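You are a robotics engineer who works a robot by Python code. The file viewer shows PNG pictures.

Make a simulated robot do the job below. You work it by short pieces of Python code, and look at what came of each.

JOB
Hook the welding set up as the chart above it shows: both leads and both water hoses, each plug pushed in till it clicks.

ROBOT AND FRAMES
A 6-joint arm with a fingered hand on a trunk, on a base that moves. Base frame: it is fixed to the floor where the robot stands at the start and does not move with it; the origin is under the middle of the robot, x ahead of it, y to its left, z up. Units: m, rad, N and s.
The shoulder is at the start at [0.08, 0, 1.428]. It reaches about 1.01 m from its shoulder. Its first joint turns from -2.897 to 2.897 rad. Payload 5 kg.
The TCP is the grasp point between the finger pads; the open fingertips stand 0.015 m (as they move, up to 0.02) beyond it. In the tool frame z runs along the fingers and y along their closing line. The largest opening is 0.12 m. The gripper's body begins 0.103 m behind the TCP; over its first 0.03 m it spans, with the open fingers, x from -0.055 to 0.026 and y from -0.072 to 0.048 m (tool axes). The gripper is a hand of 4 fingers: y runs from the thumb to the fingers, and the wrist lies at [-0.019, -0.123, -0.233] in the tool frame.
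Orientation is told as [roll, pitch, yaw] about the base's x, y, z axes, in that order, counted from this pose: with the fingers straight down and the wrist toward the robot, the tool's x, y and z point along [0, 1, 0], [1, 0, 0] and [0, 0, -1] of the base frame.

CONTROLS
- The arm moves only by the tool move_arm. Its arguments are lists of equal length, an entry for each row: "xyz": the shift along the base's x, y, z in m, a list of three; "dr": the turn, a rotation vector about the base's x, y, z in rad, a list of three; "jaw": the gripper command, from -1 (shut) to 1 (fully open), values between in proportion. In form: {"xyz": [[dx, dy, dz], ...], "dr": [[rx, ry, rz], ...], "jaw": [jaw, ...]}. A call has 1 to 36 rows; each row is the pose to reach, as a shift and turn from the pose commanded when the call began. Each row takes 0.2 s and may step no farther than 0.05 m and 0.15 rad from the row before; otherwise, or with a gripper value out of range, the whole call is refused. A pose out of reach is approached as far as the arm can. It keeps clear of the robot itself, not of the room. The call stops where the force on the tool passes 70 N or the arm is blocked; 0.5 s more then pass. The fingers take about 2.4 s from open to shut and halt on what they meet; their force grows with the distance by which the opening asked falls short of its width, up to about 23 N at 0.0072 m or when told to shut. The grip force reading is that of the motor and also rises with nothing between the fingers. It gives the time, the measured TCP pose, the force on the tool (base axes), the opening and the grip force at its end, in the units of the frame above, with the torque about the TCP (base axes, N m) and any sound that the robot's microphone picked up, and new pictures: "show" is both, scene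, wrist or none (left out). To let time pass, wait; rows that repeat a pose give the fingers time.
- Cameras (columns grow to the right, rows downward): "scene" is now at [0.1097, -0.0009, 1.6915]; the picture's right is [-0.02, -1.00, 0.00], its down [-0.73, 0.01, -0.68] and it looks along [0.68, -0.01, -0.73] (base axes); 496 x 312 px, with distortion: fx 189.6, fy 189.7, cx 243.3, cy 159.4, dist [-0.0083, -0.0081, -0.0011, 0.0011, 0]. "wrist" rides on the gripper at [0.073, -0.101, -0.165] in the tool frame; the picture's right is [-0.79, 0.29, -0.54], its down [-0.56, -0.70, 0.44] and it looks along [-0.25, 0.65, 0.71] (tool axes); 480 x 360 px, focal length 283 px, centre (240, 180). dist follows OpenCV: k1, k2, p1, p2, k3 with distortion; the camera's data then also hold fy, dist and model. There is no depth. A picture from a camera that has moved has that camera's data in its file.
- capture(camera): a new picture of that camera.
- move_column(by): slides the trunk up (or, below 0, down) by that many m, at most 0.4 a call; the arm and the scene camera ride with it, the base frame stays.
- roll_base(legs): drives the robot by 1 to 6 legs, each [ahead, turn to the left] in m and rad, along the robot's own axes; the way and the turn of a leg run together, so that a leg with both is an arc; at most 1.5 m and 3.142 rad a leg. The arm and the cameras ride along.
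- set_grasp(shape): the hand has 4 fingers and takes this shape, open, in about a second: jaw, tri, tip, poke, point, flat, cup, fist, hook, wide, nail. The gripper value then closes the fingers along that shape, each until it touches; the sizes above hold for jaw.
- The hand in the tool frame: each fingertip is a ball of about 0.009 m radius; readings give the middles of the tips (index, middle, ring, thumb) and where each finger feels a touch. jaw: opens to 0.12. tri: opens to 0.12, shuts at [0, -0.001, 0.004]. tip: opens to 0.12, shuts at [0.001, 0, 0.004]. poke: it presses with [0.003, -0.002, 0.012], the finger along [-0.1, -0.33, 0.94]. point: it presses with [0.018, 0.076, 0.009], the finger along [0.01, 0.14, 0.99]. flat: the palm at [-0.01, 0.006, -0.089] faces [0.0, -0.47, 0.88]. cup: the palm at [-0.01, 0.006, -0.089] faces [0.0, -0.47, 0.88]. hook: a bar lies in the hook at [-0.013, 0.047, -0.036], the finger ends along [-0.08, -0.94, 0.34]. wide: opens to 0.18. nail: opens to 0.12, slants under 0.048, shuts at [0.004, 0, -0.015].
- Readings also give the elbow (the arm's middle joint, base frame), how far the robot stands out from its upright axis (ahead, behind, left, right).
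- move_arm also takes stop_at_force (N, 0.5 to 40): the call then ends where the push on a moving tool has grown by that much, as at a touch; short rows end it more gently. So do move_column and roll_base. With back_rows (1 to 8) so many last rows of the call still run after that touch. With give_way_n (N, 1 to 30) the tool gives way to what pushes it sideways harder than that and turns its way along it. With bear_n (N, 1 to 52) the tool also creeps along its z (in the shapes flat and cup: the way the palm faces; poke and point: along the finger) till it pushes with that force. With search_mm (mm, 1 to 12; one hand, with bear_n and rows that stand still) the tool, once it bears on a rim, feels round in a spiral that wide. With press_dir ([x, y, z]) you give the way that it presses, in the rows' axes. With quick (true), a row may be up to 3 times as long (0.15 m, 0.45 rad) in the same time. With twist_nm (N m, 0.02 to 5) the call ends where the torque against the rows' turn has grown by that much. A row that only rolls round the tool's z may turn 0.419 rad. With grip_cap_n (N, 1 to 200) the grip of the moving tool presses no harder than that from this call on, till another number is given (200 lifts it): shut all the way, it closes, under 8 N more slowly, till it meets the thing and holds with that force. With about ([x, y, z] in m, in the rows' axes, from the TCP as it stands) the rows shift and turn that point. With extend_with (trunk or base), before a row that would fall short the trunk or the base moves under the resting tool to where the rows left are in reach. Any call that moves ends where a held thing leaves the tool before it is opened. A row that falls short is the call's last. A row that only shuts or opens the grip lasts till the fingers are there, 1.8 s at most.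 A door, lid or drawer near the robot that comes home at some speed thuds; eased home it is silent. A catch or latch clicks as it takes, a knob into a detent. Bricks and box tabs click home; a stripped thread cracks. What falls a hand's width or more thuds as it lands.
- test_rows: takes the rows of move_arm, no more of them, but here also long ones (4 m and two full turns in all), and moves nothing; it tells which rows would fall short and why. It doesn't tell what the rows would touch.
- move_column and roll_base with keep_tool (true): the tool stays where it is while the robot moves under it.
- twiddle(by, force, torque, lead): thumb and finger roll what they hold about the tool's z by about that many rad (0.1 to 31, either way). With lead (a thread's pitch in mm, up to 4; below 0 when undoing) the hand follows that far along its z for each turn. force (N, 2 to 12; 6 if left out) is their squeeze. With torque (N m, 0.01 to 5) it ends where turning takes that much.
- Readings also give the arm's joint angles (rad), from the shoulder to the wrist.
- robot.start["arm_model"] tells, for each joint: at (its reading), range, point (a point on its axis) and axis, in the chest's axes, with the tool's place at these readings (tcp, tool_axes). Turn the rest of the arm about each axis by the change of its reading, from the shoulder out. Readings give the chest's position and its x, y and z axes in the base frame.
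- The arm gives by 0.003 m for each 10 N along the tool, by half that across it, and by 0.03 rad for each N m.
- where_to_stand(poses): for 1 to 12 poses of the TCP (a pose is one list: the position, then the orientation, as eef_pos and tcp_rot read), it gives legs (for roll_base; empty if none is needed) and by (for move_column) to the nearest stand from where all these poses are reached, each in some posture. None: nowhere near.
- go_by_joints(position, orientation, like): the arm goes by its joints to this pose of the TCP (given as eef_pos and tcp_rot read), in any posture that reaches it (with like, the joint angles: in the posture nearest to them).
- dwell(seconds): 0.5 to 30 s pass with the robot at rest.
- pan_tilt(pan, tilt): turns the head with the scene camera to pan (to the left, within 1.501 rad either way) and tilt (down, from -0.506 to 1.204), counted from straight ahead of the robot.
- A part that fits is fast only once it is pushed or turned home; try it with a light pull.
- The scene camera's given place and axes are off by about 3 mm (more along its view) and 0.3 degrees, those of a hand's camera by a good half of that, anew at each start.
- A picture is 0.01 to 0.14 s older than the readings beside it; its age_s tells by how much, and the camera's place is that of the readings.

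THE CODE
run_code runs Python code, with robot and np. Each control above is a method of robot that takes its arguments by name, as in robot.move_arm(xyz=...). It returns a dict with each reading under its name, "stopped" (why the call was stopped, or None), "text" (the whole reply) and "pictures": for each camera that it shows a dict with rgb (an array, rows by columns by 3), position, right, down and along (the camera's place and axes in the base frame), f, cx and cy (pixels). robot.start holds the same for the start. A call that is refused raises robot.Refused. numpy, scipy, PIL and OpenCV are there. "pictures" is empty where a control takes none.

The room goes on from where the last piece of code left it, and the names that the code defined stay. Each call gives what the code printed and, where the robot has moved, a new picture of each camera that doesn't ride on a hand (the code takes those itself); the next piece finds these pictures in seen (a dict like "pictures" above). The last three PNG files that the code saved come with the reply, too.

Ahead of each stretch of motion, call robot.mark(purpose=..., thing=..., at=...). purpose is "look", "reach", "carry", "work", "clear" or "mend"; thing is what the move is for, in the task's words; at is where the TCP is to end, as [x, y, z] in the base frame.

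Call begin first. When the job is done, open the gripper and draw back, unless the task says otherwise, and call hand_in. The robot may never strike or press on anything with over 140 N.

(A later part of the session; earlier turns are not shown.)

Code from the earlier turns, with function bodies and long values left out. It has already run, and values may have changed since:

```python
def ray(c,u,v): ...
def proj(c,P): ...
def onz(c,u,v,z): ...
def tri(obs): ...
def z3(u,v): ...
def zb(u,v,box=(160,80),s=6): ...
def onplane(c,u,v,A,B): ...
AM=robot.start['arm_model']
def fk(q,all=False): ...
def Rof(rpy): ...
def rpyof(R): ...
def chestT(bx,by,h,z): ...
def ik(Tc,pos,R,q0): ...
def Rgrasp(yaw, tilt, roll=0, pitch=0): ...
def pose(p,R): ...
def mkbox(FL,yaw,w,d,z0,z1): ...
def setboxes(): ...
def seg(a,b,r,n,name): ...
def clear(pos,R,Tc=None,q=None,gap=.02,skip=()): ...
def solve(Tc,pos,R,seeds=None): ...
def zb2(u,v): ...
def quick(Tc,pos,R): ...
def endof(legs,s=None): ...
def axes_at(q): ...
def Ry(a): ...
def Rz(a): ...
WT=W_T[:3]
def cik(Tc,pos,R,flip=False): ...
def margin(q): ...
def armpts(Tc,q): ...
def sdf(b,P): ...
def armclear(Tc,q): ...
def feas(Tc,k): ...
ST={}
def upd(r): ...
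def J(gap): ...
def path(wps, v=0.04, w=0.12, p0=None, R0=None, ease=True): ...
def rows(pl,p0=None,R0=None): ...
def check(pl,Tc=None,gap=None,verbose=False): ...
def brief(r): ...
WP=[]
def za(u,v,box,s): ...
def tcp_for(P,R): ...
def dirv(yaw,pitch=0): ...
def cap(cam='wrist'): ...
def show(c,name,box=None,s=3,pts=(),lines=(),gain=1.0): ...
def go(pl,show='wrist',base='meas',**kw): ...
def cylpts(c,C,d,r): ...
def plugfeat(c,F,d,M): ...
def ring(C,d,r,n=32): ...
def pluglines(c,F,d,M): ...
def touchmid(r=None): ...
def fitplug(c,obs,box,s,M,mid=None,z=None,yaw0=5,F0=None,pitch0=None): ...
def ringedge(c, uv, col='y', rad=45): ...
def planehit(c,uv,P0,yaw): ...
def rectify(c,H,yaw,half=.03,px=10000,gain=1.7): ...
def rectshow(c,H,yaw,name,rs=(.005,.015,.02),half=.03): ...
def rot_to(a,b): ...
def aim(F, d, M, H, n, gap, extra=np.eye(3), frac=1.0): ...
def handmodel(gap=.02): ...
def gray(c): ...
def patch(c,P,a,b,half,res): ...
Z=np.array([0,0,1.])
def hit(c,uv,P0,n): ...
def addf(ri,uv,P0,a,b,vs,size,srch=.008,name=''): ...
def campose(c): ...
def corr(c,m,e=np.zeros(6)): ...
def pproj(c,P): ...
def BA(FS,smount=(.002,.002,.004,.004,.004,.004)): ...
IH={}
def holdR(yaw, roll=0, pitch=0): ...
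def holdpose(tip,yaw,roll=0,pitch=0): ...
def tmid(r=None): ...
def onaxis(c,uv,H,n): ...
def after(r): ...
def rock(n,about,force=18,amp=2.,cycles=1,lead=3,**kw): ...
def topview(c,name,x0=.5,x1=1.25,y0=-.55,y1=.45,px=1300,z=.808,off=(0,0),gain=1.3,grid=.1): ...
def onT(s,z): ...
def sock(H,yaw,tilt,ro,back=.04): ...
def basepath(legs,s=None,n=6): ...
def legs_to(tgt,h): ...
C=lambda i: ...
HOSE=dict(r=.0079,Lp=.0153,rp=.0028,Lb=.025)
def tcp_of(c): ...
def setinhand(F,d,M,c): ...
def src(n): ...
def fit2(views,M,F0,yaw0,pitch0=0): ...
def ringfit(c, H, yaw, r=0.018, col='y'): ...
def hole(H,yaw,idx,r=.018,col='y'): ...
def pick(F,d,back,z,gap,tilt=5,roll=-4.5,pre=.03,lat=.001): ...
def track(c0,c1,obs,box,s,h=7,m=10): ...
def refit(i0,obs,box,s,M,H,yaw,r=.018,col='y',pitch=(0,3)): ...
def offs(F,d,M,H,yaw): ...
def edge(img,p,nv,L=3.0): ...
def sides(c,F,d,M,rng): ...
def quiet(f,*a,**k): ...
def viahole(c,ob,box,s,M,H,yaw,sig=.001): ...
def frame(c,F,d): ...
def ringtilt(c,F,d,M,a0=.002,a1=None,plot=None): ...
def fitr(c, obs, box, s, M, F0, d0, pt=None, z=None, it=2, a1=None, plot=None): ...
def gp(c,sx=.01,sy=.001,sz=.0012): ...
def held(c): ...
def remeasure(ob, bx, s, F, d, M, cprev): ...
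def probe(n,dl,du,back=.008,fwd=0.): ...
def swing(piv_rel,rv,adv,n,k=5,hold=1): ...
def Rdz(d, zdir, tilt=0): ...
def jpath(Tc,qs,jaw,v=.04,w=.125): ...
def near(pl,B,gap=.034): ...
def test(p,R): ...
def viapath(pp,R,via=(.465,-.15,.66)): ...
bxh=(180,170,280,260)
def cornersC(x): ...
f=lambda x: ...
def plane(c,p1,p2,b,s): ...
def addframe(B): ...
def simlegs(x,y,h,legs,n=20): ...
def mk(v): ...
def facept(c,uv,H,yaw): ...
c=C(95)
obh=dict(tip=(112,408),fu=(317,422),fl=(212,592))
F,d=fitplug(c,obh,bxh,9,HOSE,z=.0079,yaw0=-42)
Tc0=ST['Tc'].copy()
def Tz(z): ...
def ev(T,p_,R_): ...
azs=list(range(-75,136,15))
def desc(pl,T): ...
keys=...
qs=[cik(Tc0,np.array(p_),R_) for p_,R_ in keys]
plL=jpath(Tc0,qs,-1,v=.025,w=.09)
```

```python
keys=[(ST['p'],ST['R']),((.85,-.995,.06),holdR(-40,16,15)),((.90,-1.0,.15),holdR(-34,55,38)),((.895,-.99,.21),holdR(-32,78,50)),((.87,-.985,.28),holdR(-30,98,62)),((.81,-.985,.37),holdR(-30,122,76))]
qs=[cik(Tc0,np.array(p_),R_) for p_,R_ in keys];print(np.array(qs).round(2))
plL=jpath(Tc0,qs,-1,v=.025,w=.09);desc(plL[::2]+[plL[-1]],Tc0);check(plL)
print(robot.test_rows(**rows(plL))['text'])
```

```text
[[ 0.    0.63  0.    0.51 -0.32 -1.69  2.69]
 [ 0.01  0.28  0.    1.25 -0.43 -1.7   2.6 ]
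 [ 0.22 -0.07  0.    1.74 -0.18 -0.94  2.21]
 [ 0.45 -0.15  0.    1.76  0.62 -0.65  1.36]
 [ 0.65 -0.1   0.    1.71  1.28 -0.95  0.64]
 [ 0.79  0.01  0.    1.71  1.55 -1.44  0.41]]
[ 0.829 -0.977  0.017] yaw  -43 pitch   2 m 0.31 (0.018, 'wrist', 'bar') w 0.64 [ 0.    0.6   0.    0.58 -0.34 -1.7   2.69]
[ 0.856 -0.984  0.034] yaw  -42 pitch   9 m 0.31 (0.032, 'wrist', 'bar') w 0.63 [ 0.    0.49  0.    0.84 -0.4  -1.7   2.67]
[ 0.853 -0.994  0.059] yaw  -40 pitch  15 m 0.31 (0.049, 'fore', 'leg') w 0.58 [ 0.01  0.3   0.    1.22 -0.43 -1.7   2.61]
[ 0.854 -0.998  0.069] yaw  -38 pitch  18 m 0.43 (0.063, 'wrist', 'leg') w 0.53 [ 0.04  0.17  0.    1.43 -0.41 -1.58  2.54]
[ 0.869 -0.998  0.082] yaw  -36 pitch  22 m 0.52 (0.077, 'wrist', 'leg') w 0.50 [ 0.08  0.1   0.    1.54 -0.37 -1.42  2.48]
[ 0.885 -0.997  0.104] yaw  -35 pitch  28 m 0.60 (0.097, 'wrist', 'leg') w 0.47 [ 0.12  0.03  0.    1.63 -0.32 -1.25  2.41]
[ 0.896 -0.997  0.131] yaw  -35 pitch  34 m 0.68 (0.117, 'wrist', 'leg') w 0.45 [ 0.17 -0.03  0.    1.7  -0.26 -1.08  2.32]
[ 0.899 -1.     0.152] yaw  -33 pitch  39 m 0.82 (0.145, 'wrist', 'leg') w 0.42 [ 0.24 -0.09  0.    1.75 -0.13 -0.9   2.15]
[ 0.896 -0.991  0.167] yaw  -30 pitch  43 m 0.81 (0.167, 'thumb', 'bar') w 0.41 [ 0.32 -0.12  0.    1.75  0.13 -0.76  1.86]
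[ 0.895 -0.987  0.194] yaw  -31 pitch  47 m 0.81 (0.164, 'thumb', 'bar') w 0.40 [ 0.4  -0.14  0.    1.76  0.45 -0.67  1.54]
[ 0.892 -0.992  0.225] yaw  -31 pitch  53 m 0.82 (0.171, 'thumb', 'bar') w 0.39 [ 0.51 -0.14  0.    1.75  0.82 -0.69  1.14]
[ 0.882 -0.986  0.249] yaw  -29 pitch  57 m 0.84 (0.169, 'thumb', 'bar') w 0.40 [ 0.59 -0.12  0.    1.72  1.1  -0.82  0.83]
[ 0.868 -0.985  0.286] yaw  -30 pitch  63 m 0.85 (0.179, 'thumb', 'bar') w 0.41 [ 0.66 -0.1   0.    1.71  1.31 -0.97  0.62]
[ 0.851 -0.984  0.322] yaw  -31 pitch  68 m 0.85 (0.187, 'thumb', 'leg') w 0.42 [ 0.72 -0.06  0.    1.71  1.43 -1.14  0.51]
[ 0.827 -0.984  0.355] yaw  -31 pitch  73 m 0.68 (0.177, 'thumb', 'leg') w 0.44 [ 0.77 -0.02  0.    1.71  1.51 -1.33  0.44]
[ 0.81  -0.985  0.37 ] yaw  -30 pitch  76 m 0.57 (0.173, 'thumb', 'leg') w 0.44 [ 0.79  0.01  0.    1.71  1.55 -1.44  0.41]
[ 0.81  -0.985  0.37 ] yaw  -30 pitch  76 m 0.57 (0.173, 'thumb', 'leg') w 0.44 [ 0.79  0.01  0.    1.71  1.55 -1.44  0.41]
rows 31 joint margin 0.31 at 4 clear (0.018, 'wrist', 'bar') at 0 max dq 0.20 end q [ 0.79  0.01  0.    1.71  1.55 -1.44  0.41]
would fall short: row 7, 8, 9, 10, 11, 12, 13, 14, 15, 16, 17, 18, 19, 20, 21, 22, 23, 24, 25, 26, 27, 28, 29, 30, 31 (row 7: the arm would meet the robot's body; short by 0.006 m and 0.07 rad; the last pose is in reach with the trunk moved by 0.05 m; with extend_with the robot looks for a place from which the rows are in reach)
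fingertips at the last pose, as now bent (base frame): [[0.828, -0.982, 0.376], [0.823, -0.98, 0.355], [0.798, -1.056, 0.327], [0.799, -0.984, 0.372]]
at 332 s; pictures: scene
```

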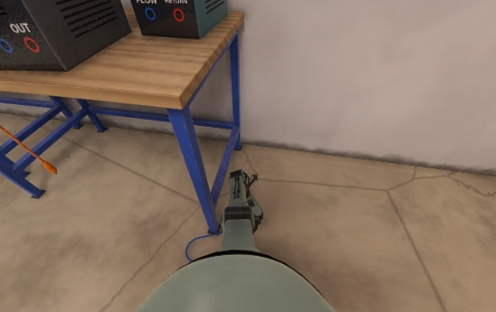

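```python
robot.mark(purpose='mend',thing='blue hose, lifted from the floor',at=[.81,-.985,1.08])
pl1=path([((.85,-.99,.052),holdR(-40,14,16),-1)],v=.02,w=.08);check(pl1)
ok='every row' in robot.test_rows(**rows(pl1))['text'];print(ok)
if ok:
    r=go(pl1,show='none');print(r.get('touch'))
    if not r['stopped']:
        r=robot.move_column(by=.10);after(r);print(r.get('touch'))
        keys=[(ST['p'],ST['R']),((.885,-1.0,.20),holdR(-34,52,42)),((.885,-.99,.26),holdR(-32,78,56)),((.86,-.985,.33),holdR(-30,100,67)),((.81,-.985,.42),holdR(-30,122,77))]
        qs=[cik(ST['Tc'],np.array(p_),R_) for p_,R_ in keys];plL=jpath(ST['Tc'],qs,-1,v=.025,w=.09);check(plL)
        t=robot.test_rows(**rows(plL))['text'];print(t)
        if 'every row' in t:
            r=go(plL);print(r.get('touch'))
```

```text
rows 7 joint margin 0.25 at 2 clear (0.018, 'wrist', 'bar') at 0 max dq 0.15 end q [-0.02  0.31  0.    1.18 -0.46 -1.69  2.65]
True
{'stopped': None, 'time': 333.7, 'eef_pos': [0.8508, -0.9896, 0.0509], 'force': [-1.2, 0.4, -0.1], 'torque': [0.01, 0.0, 0.01], 'finger_gap': 0.0142, 'grasp_force': 22.8, 'touch': [[0.0108, 0.0098, 0.0058], [-0.0114, 0.0093, 0.0049], None, [0.0004, -0.0056, 0.0042]], "joints allow a turn about the tool's z of": [0.524, -0.175]}
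tips [0.0108, 0.0151, 0.0042] [-0.0006, -0.0124, 0.0014] q [-0.016, 0.307, 0.0, 1.182, -0.461, -1.688, 2.642]
err [ 0.0008  0.0004 -0.0011] [-0.0697 -0.0151  0.3782]
[[0.0108, 0.0098, 0.0058], [-0.0114, 0.0093, 0.0049], None, [0.0004, -0.0056, 0.0042]]

{'stopped': None, 'time': 335.4, 'eef_pos': [0.8492, -0.9897, 0.1508], 'force': [0.2, 0.8, -0.9], 'torque': [-0.02, -0.03, -0.01], 'finger_gap': 0.0142, 'grasp_force': 23.1, 'touch': [[0.0111, 0.0086, 0.0063], [-0.0109, 0.0093, 0.0053], None, [0.0006, -0.0057, 0.0049]]}
tips [0.0108, 0.0151, 0.0042] [-0.0006, -0.0124, 0.0014] q [-0.016, 0.307, 0.0, 1.182, -0.461, -1.686, 2.644]
[[0.0111, 0.0086, 0.0063], [-0.0109, 0.0093, 0.0053], None, [0.0006, -0.0057, 0.0049]]
rows 28 joint margin 0.36 at 0 clear (0.039, 'fore', 'leg') at 0 max dq 0.28 end q [ 0.79  0.02  0.    1.57  1.57 -1.44  0.24]
every row is in reach
fingertips at the last pose, as now bent (base frame): [[0.828, -0.983, 0.429], [0.824, -0.98, 0.407], [0.802, -1.059, 0.378], [0.8, -0.984, 0.423]]
{'stopped': 'stopped in row 21: the held thing left the tool; the commanded pose is now the measured one', 'time': 340.1, 'eef_pos': [0.8794, -0.9922, 0.2861], 'force': [0.5, 1.0, 0.0], 'torque': [-0.01, 0.02, 0.0], 'finger_gap': 0.0008, 'grasp_force': 0.0, "joints allow a turn about the tool's z of": [2.443, -0.349], 'heard': 'thud', 'stopped in row 21': 'the held thing left the tool; the commanded pose is now the measured one'}
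tips [0.0108, 0.01, 0.0046] [-0.0004, -0.0087, 0.0041] q [0.581, -0.124, 0.0, 1.541, 1.272, -0.679, 0.539]
err [ 0.0694 -0.0072 -0.134 ] [ -3.7009  20.2003 -32.2832]
WP 96
None
at 340 s; pictures: scene, w.png
```

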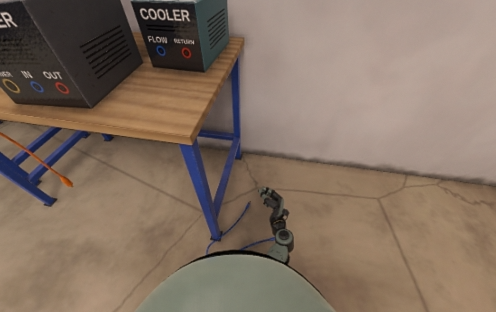

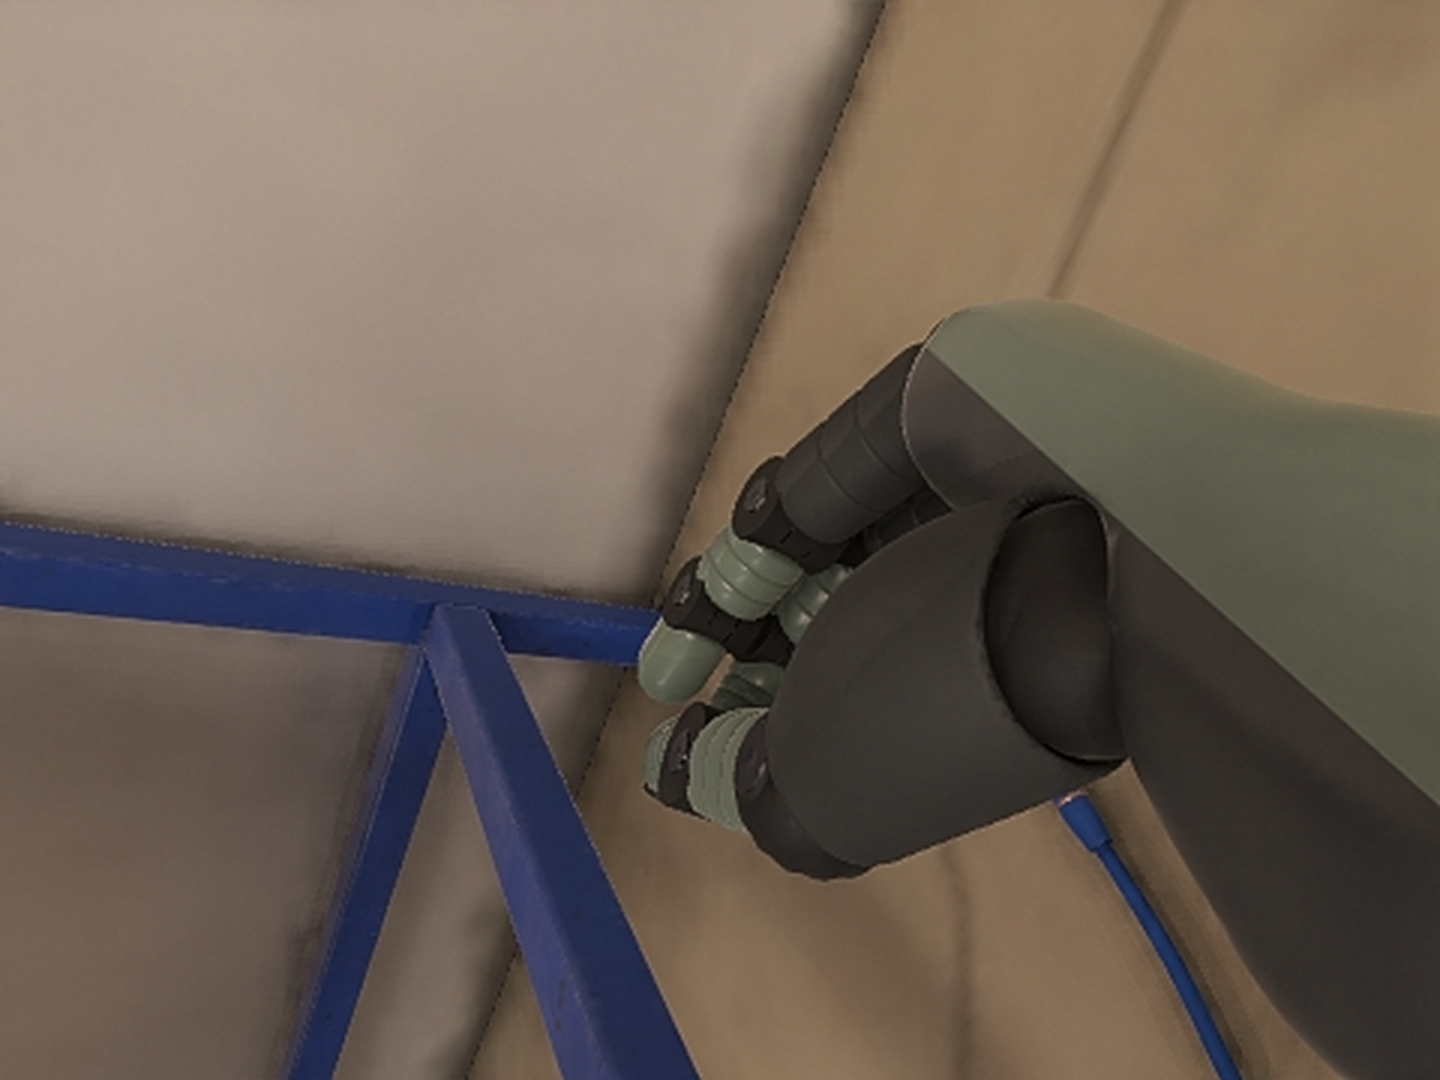

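```python
ims=[cap('scene') for _ in range(3)];S20=dict(ims[0]);S20['rgb']=np.mean([i['rgb'] for i in ims],0).astype(np.uint8)
bxs=(190,170,310,270);show(S20,'a.png',bxs,10,gain=1.2)
cap('wrist');c=C(len(WP)-1);show(c,'b.png',(320,240,440,360),8,gain=1.2)
print(ST['p'],ST['Tc'][:3,3])
```

```text
WP 97
[ 0.8794 -0.9922  0.2861] [ 0.2722 -1.0656  0.8312]
at 340 s; pictures: a.png, b.png
```

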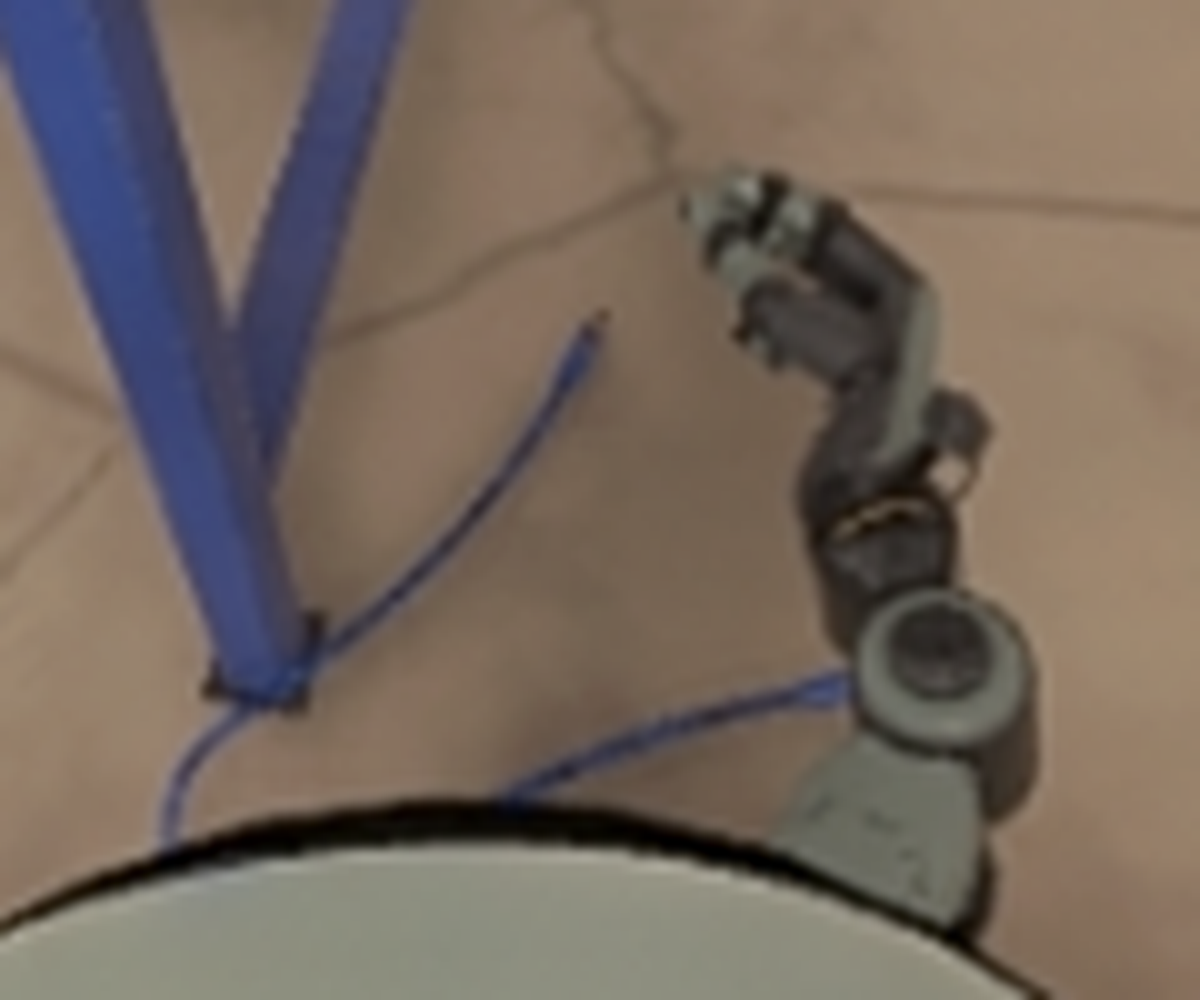

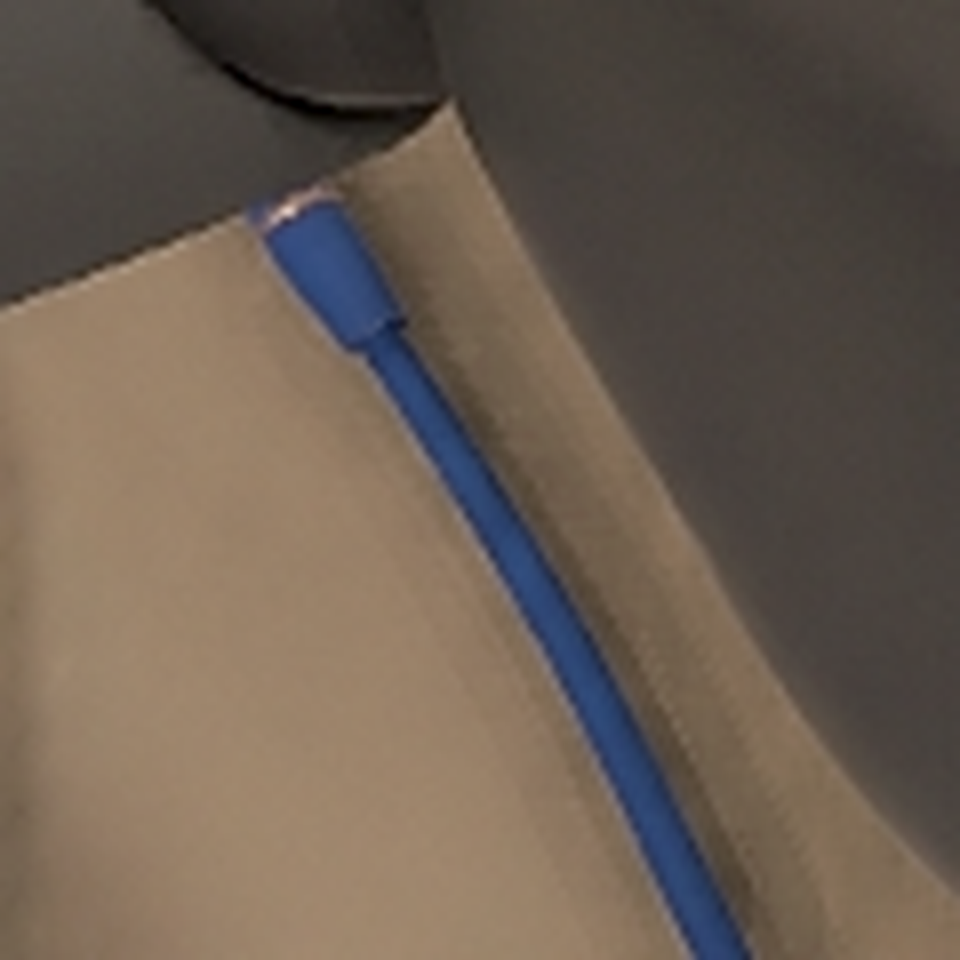

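```python
for uv in [(603,318),(592,335),(568,380),(500,480),(400,590),(300,670),(200,750),(168,840),(510,798),(650,738),(810,695),(850,688)]:
    print(uv,onz(S20,*za(*uv,bxs,10),.006).round(3))
for uv in [(290,205),(380,335),(720,950)]: print(onz(c,*za(*uv,(320,240),8),.007).round(4))
```

```text
(603, 318) [ 0.965 -0.918  0.006]
(592, 335) [ 0.951 -0.915  0.006]
(568, 380) [ 0.917 -0.908  0.006]
(500, 480) [ 0.842 -0.885  0.006]
(400, 590) [ 0.763 -0.847  0.006]
(300, 670) [ 0.704 -0.807  0.006]
(200, 750) [ 0.649 -0.769  0.006]
(168, 840) [ 0.601 -0.77   0.006]
(510, 798) [ 0.67  -0.94   0.006]
(650, 738) [ 0.721 -1.006  0.006]
(810, 695) [ 0.767 -1.087  0.006]
(850, 688) [ 0.776 -1.108  0.006]
[ 0.933  -0.9134  0.007 ]
[ 0.9068 -0.9082  0.007 ]
[ 0.8151 -0.8778  0.007 ]
at 340 s; pictures: none, as the robot has not moved
```

```python
FB=np.array([.780,-1.117,.0079]);yB=-67;dB=dirv(yB)
Rn=Rgrasp(yB,0,0);pn=FB-dB*.018;pn[2]=0.
T1=ST['Tc'].copy();T0=Tz(.732)
qg=cik(T0,pn,Rn);print(qg.round(2),margin(qg),clear(pn,Rn,T0,qg))
for z in (.02,.04,.06):
    qp=cik(T0,pn+Z*z,Rn);print(z,qp.round(2),margin(qp))
qp=cik(T0,pn+Z*.045,Rn)
pl=jpath(T1,[np.array(ST['r']['joint angles']),qp],J(.03),v=.04,w=.125);check(pl);print([round(p_[2],2) for p_,_,_ in pl])
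t=robot.test_rows(**rows(pl))['text'];print(t)
```

```text
[ 0.3   0.5   0.    0.7  -0.24 -1.8   2.77] 0.207150703518598 [(0.166, 'fore', 'leg'), (0.176, 'fore', 'bar')]
0.02 [ 0.3   0.46  0.    0.83 -0.24 -1.89  2.75] 0.11689755460045825
0.04 [ 0.3   0.43  0.    0.94 -0.25 -1.97  2.73] 0.03924377420959968
0.06 [ 0.3   0.41  0.    1.03 -0.26 -2.04  2.71] -0.030980340379917592
rows 111 joint margin -9.00 at 0 clear (0.267, 'palm', 'table') at 110 max dq 0.00 end q None
[np.float64(-0.97), np.float64(-0.94), np.float64(-0.92), np.float64(-0.89), np.float64(-0.86), np.float64(-0.82), np.float64(-0.79), np.float64(-0.76), np.float64(-0.73), np.float64(-0.7), np.float64(-0.66), np.float64(-0.63), np.float64(-0.59), np.float64(-0.56), np.float64(-0.52), np.float64(-0.49), np.float64(-0.45), np.float64(-0.41), np.float64(-0.37), np.float64(-0.34), np.float64(-0.3), np.float64(-0.26), np.float64(-0.23), np.float64(-0.19), np.float64(-0.15), np.float64(-0.11), np.float64(-0.07), np.float64(-0.03), np.float64(0.01), np.float64(0.05), np.float64(0.09), np.float64(0.13), np.float64(0.17), np.float64(0.2), np.float64(0.25), np.float64(0.29), np.float64(0.32), np.float64(0.36), np.float64(0.41), np.float64(0.44), np.float64(0.48), np.float64(0.52), np.float64(0.56), np.float64(0.59), np.float64(0.63), np.float64(0.66), np.float64(0.71), np.float64(0.74), np.float64(0.78), np.float64(0.81), np.float64(0.85), np.float64(0.88), np.float64(0.92), np.float64(0.94), np.float64(0.97), np.float64(1.01), np.float64(1.04), np.float64(1.07), np.float64(1.1), np.float64(1.12), np.float64(1.15), np.float64(1.18), np.float64(1.2), np.float64(1.23), np.float64(1.25), np.float64(1.27), np.float64(1.29), np.float64(1.31), np.float64(1.33), np.float64(1.34), np.float64(1.36), np.float64(1.38), np.float64(1.39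), np.float64(1.4), np.float64(1.42), np.float64(1.43), np.float64(1.44), np.float64(1.45), np.float64(1.45), np.float64(1.46), np.float64(1.47), np.float64(1.47), np.float64(1.47), np.float64(1.47), np.float64(1.47), np.float64(1.47), np.float64(1.47), np.float64(1.46), np.float64(1.46), np.float64(1.45), np.float64(1.45), np.float64(1.44), np.float64(1.43), np.float64(1.42), np.float64(1.41), np.float64(1.4), np.float64(1.38), np.float64(1.37), np.float64(1.35), np.float64(1.33), np.float64(1.32), np.float64(1.3), np.float64(1.28), np.float64(1.26), np.float64(1.24), np.float64(1.22), np.float64(1.19), np.float64(1.17), np.float64(1.14), np.float64(1.13), np.float64(1.12)]
Traceback (most recent call last):
  File "code201", line 10, in <module>
    t=robot.test_rows(**rows(pl))['text'];print(t)
      ~~~~~~~~~~~~~~~^^^^^^^^^^^^
Refused: xyz must be a list of 1 to 36 entries
at 340 s; pictures: none, as the robot has not moved
```

```python
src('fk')
import linecache,re
hits=[]
for k in list(linecache.cache.keys()):
    if str(k).startswith('code'):
        for l in linecache.cache[k][2]:
            if re.search(r'(^|[;\s])T0\s*=',l) or re.search(r'(^|[;\s])T0\[',l): hits.append((k,l.strip()[:400]))
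for h in hits: print(h)
```

```text
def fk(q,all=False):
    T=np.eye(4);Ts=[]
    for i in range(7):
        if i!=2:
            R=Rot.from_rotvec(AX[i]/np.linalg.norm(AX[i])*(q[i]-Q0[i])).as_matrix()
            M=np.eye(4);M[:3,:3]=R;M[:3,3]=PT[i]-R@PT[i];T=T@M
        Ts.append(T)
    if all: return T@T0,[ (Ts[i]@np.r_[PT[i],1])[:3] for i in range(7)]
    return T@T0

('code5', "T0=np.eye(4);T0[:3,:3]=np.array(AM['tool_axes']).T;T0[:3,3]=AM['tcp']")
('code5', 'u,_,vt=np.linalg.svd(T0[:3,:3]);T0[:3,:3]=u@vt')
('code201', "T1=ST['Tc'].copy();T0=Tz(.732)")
at 340 s; pictures: none, as the robot has not moved
```

```python
T0=np.eye(4);T0[:3,:3]=np.array(AM['tool_axes']).T;T0[:3,3]=AM['tcp'];u,_,vt=np.linalg.svd(T0[:3,:3]);T0[:3,:3]=u@vt
print((ST['Tc']@fk(np.array(ST['r']['joint angles'])))[:3,3],ST['p'])
import types
def names(co):
    s=set(co.co_names)
    for k in co.co_consts:
        if isinstance(k,types.CodeType): s|=names(k)
    return s
used=set()
for n in 'upd brief J Rgrasp Rdz dirv path jpath rows check go after cap C show topview za onz tri proj ray planehit ring rectshow ringfit hole fitplug fit2 fitr ringtilt sides viahole track refit remeasure gp held offs pluglines tmid tcp_of setinhand holdR holdpose aim pick probe swing near cik fk margin clear onT setboxes corr campose rectify cylpts edge sdf seg handmodel rot_to Rof save'.split():
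    used|={x for x in names(globals()[n].__code__) if x in globals() and not isinstance(globals()[x],(types.FunctionType,types.ModuleType,type))}
print(sorted(used))
Tlow=Tz(.732);qp=cik(Tlow,pn+Z*.04,Rgrasp(yB,6,0));print(qp.round(2),margin(qp))
pl=jpath(ST['Tc'],[np.array(ST['r']['joint angles']),qp],J(.03),v=.04,w=.125);check(pl);print([round(float(p_[2]),2) for p_,_,_ in pl])
t=robot.test_rows(**rows(pl))['text'];print(t)
```

```text
[ 0.879  -0.9923  0.2865] [ 0.8794 -0.9922  0.2861]
['AX', 'BOX', 'BX', 'CR', 'CT', 'GP', 'IDX', 'IH', 'LEAD', 'LF', 'LU', 'MOUNT', 'PT', 'Q0', 'R0z', 'RB', 'RG', 'SH', 'ST', 'T', 'T0', 'TR0', 'TRD', 'WP', 'WT', 'Z', 'ZT', 'aF', 'aU', 'hT', 'robot', 'x']
[ 0.26  0.41  0.    0.97 -0.31 -1.95  2.8 ] 0.052712457999214646
rows 23 joint margin 0.05 at 22 clear (0.109, 'thumb', 'bar') at 7 max dq 0.13 end q [ 0.26  0.41  0.    0.97 -0.31 -1.95  2.8 ]
[0.28, 0.26, 0.25, 0.23, 0.21, 0.19, 0.17, 0.16, 0.14, 0.13, 0.12, 0.11, 0.1, 0.09, 0.09, 0.09, 0.09, 0.1, 0.1, 0.11, 0.12, 0.13, 0.14]
every row is in reach
fingertips at the last pose, as now bent (base frame): [[0.768, -1.114, 0.135], [0.76, -1.093, 0.134], [0.765, -1.059, 0.201], [0.781, -1.096, 0.136]]
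at 340 s; pictures: scene
```

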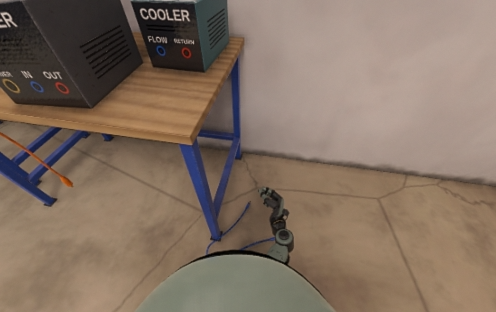

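```python
Pm,rm_,nm_=handmodel(.06);print('lowest',min(float(((Pm@R_.T+p_)[:,2]-rm_).min()) for p_,R_,_ in pl))
robot.mark(purpose='mend',thing='blue hose plug on the floor',at=[float(x) for x in pn])
r=robot.set_grasp(shape='nail');after(r);print(r['fingertips']);ST['jaw']=1.
pl=jpath(ST['Tc'],[np.array(ST['r']['joint angles']),qp],J(.03),v=.04,w=.125)
pl=[(p_,R_,float(max(J(.03),1-(i+1)*.16))) for i,(p_,R_,_) in enumerate(pl)]
r=go(pl,show='none');print(r['fingertips'])
if not r['stopped']:
    r=robot.move_column(by=-.10);after(r)
    cap('wrist');c=C(len(WP)-1);show(c,'a.png',None,3,gain=1.2,lines=pluglines(c,FB,dB,HOSE))
```

```text
lowest 0.051862433045705716

{'stopped': None, 'time': 341.0, 'eef_pos': [0.8791, -0.992, 0.2856], 'force': [0.3, -0.3, 0.0], 'torque': [-0.04, 0.0, 0.04], 'finger_gap': 0.1117, 'grasp_force': 0.0}
tips [0.0008, 0.0666, 0.0036] [0.001, -0.0654, 0.0048] q [0.581, -0.126, 0.0, 1.543, 1.269, -0.677, 0.543]
[[0.0008, 0.0666, 0.0036], [-0.0112, -0.006, -0.0523], [-0.0333, -0.0081, -0.066], [0.001, -0.0654, 0.0048]]
{'stopped': None, 'time': 346.3, 'eef_pos': [0.7744, -1.1005, 0.1389], 'force': [-0.2, -0.6, 0.6], 'torque': [0.0, -0.03, 0.03], 'finger_gap': 0.0299, 'grasp_force': 0.1, "joints allow a turn about the tool's z of": [0.175, -5.585]}
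tips [0.0032, 0.024, -0.0142] [0.0035, -0.025, -0.0162] q [0.262, 0.405, 0.0, 0.974, -0.305, -1.955, 2.803]
err [ 0.001  -0.0004 -0.0001] [ 0.2932 -0.1805 -0.3329]
[[0.0032, 0.024, -0.0142], [-0.0109, -0.004, -0.0561], [-0.0326, -0.0081, -0.0644], [0.0035, -0.025, -0.0162]]

{'stopped': None, 'time': 348.1, 'eef_pos': [0.7729, -1.0991, 0.0387], 'force': [0.9, 0.2, -0.2], 'torque': [0.02, 0.02, -0.01], 'finger_gap': 0.0299, 'grasp_force': 0.1}
tips [0.0032, 0.024, -0.0142] [0.0035, -0.025, -0.0162] q [0.26, 0.405, 0.0, 0.977, -0.305, -1.957, 2.801]
WP 98
at 348 s; pictures: scene, a.png
```

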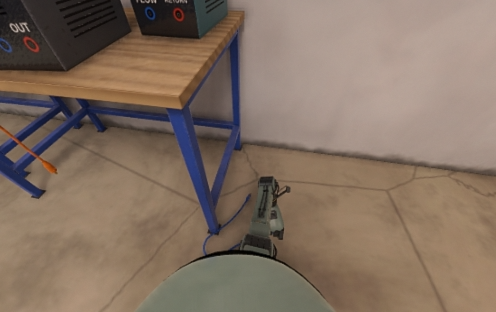

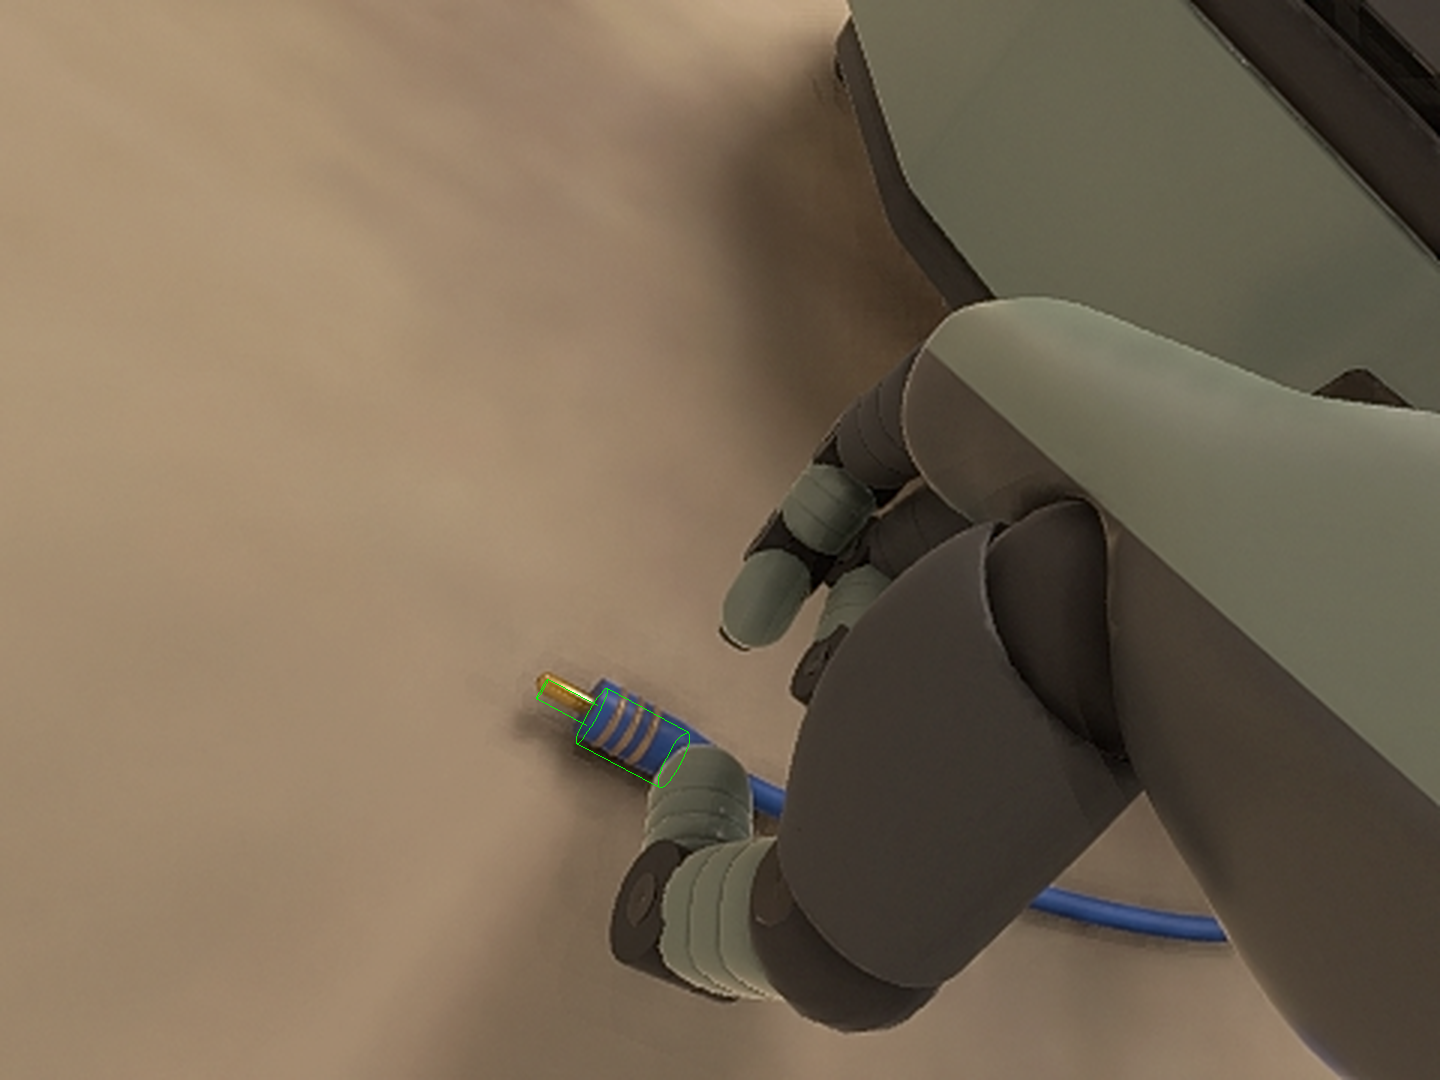

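```python
bxn=(170,210,270,280);show(c,'a.png',bxn,11,gain=1.2)
```

```text
at 348 s; pictures: a.png
```

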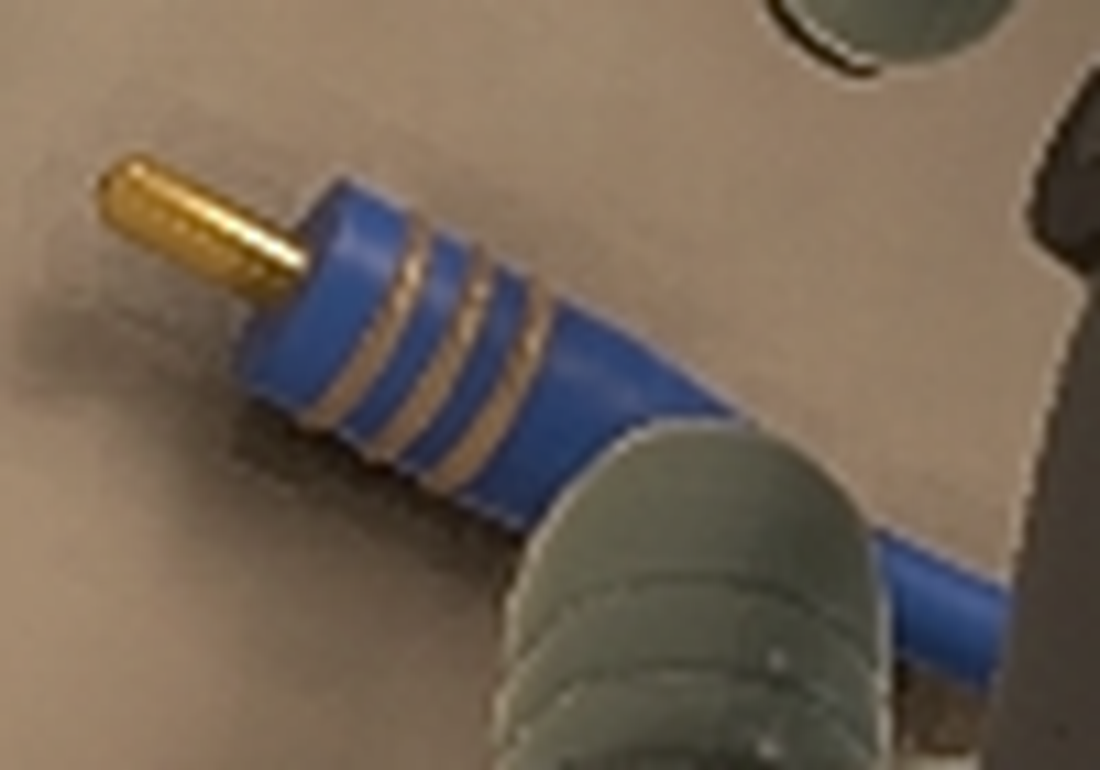

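```python
obn=dict(tip=(108,178),fu=(343,178),fl=(238,375),ru=(622,325),rl=(520,528))
FB,dB=fitplug(c,obn,bxn,11,HOSE,z=.0079,yaw0=-67);yB=np.degrees(np.arctan2(dB[1],dB[0]));dB=dirv(yB)
NM=np.array([.0035,-.0005,-.015])
Rn=Rgrasp(yB,0,0);mid=FB-dB*.0155;mid[2]=.0125;pn=mid-Rn@NM
pl=path([(pn+Z*.015,Rn,J(.028)),(pn,Rn,J(.027))],v=.012);check(pl)
t=robot.test_rows(**rows(pl+[(pn-Z*.006,Rn,J(.027))]))['text'];print(t)
if 'every row' in t:
    r=go(pl,show='none',stop_at_force=4);print(r.get('touch'),r['fingertips'])
    r=go([(ST['cp'],ST['cR'],J(.027))]*4,base='cmd',bear_n=3);print(r['text'][-400:],r.get('touch'),r['fingertips'])
```

```text
F [ 0.7787 -1.1202  0.0075] yaw -65.5 pitch 1.4 sd [0.0003 0.0002 0.0005 0.7898 0.9277] res [-1.  -0.3 -1.  -1.  -1.6 -0.3  1.9  1.1  2.1  0.2 -0.7  1.4]
rows 5 joint margin 0.07 at 0 clear (0.154, 'fore', 'leg') at 0 max dq 0.08 end q [ 0.3   0.48  0.    0.72 -0.25 -1.8   2.75]
every row is in reach
fingertips at the last pose, as now bent (base frame): [[0.751, -1.116, 0.007], [0.77, -1.092, 0.048], [0.765, -1.07, 0.057], [0.795, -1.096, 0.008]]
{'stopped': None, 'time': 350.2, 'eef_pos': [0.7706, -1.1035, -0.0022], 'force': [0.9, 0.1, -0.2], 'torque': [0.04, -0.02, -0.02], 'finger_gap': 0.0283, 'grasp_force': 0.0, "joints allow a turn about the tool's z of": [0.349, -0.524]}
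tips [0.0041, 0.0236, -0.0147] [0.0029, -0.0246, -0.0157] q [0.3, 0.483, 0.0, 0.721, -0.257, -1.803, 2.745]
err [ 0.0002 -0.0004  0.0003] [-0.3275  0.1654  0.1404]
None [[0.0041, 0.0236, -0.0147], [-0.0109, -0.004, -0.0561], [-0.0326, -0.0081, -0.0644], [0.0029, -0.0246, -0.0157]]
{'stopped': None, 'time': 351.3, 'eef_pos': [0.77, -1.1049, -0.006], 'force': [-0.7, -0.3, 2.8], 'mean force': [-0.01, -0.18, 0.22], 'torque': [-0.03, 0.05, 0.0], 'finger_gap': 0.0286, 'grasp_force': 0.1, 'touch': [[0.0087, 0.0178, -0.0046], None, None, None], "joints allow a turn about the tool's z of": [0.349, -0.524]}
tips [0.0041, 0.0236, -0.0147] [0.0029, -0.0246, -0.0157] q [0.3, 0.492, 0.0, 0.693, -0.257, -1.785, 2.749]
err [-0.0004 -0.0018 -0.0035] [-0.3275  0.1654  0.1404]
WP 99
-0.257, -1.785, 2.749]
elbow: [0.5757, -1.0363, 0.3886]
joints allow a turn about the tool's z of: [0.349, -0.524]
trunk travel left (down, up): [-0.01, 0.83]
robot x, y, heading: [0.2696, -1.0642, 0.309]
stands out: [0.644, 0.296, 0.338, 0.338]
chest position: [0.2713, -1.0655, 0.7316]
chest axes: [[0.951, 0.3092, 0.0001], [-0.3092, 0.951, 0.0], [-0.0001, 0.0, 1.0]]
head pan, tilt: [-0.049, 0.85] [[0.0087, 0.0178, -0.0046], None, None, None] [[0.0041, 0.0236, -0.0147], [-0.0109, -0.004, -0.0561], [-0.0326, -0.0081, -0.0644], [0.0029, -0.0246, -0.0157]]
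at 351 s; pictures: scene, w.png
```

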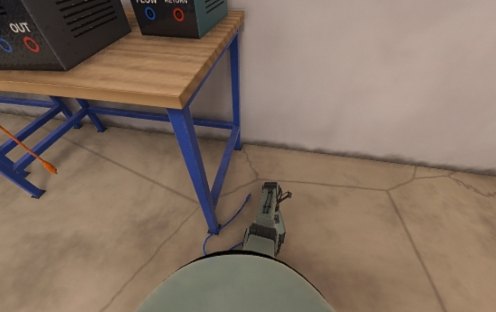

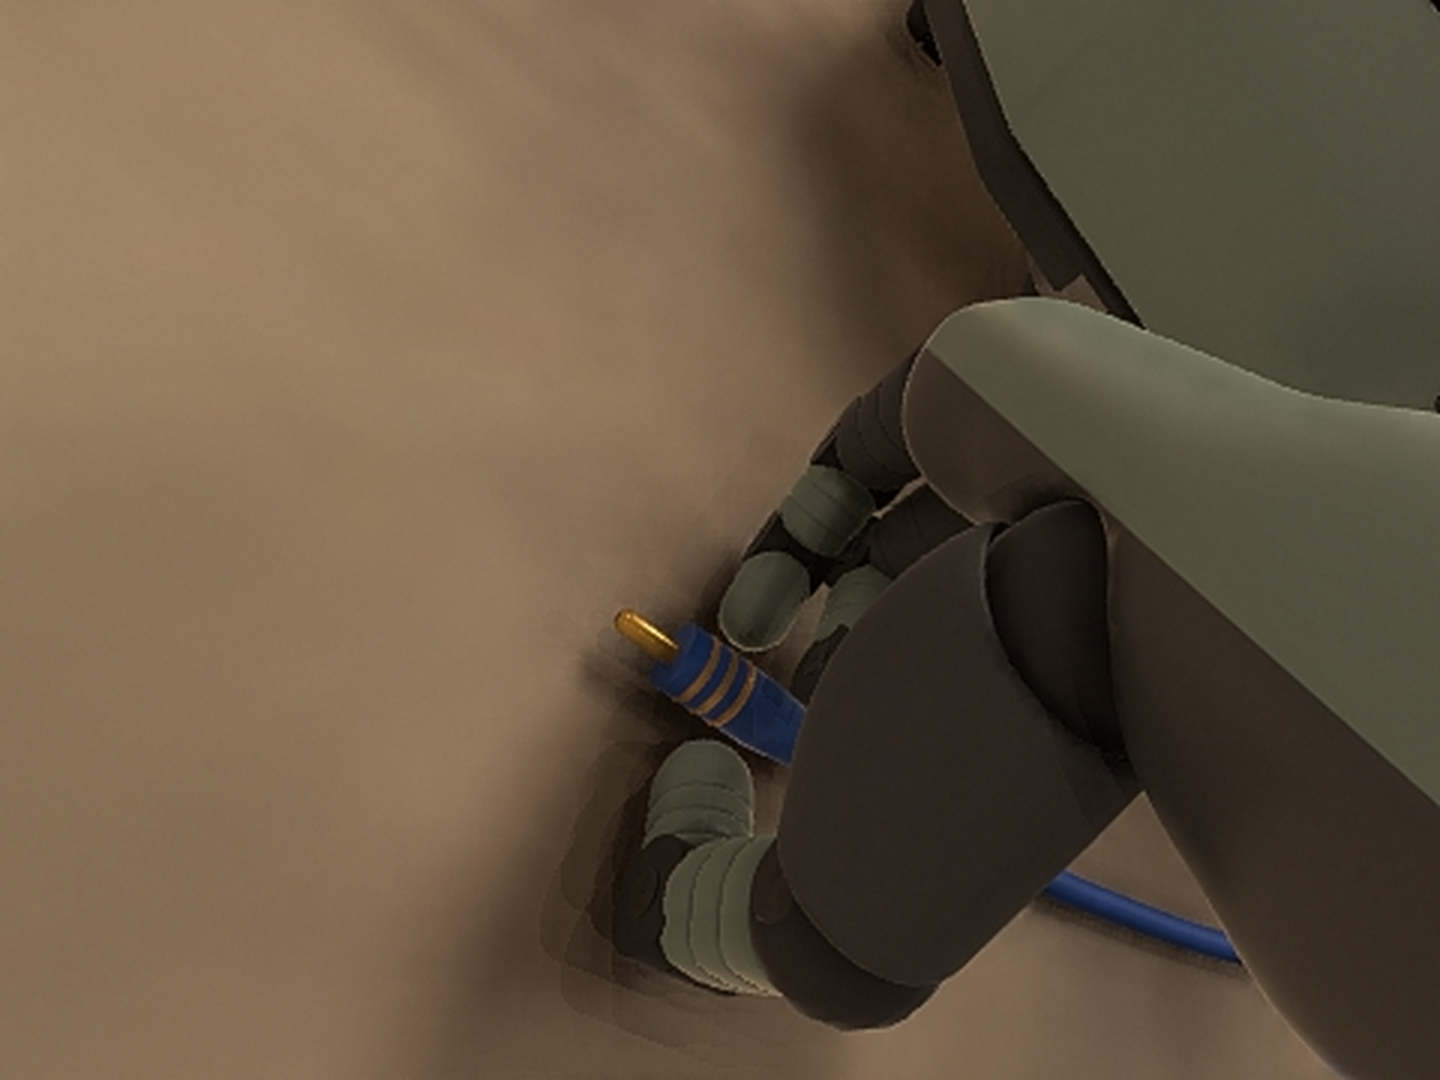

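```python
ST['cp'],ST['cR']=ST['p'].copy(),ST['R'].copy()
r=go([(ST['cp'],ST['cR'],-1)]*5,base='cmd',bear_n=3,grip_cap_n=200,show='none');print(r.get('touch'),r['fingertips'])
p0=ST['p'].copy();R0=ST['R'].copy()
r=go([(p0+Z*.008*i,R0,-1) for i in range(1,5)]);print(r.get('touch'),r['fingertips'])
c=C(len(WP)-1);show(c,'a.png',(190,170,290,280),9,gain=1.3)
```

```text
{'stopped': None, 'time': 354.1, 'eef_pos': [0.7724, -1.103, -0.0064], 'force': [-0.2, 0.8, 5.4], 'mean force': [-0.02, -0.02, 3.31], 'torque': [-0.09, 0.03, 0.01], 'finger_gap': 0.0061, 'grasp_force': 22.8, 'touch': [[0.0066, 0.009, -0.0136], None, None, [0.0032, -0.0076, -0.0159]], "joints allow a turn about the tool's z of": [0.349, -0.524]}
tips [0.0055, 0.0102, -0.0153] [0.0033, -0.0142, -0.0182] q [0.298, 0.499, 0.0, 0.679, -0.258, -1.777, 2.752]
err [ 0.0024  0.0019 -0.0004] [-0.2322 -0.0436  0.1159]
[[0.0066, 0.009, -0.0136], None, None, [0.0032, -0.0076, -0.0159]] [[0.0055, 0.0102, -0.0153], [-0.0109, -0.0036, -0.0694], [-0.033, -0.0052, -0.078], [0.0033, -0.0142, -0.0182]]
{'stopped': None, 'time': 355.3, 'eef_pos': [0.7705, -1.1037, 0.025], 'force': [-0.4, -0.6, 0.4], 'torque': [-0.01, 0.02, 0.02], 'finger_gap': 0.0061, 'grasp_force': 23.3, 'touch': [[0.0049, 0.0082, -0.0147], None, None, [0.0036, -0.0077, -0.0157]], "joints allow a turn about the tool's z of": [0.349, -0.524]}
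tips [0.0055, 0.0102, -0.0153] [0.0047, -0.0147, -0.0179] q [0.3, 0.435, 0.0, 0.89, -0.267, -1.918, 2.712]
err [-0.0019 -0.0007 -0.0006] [ 0.28   -0.0604 -0.0583]
WP 100
[[0.0049, 0.0082, -0.0147], None, None, [0.0036, -0.0077, -0.0157]] [[0.0055, 0.0102, -0.0153], [-0.0109, -0.0036, -0.0694], [-0.033, -0.0052, -0.078], [0.0047, -0.0147, -0.0179]]
at 355 s; pictures: scene, w.png, a.png
```

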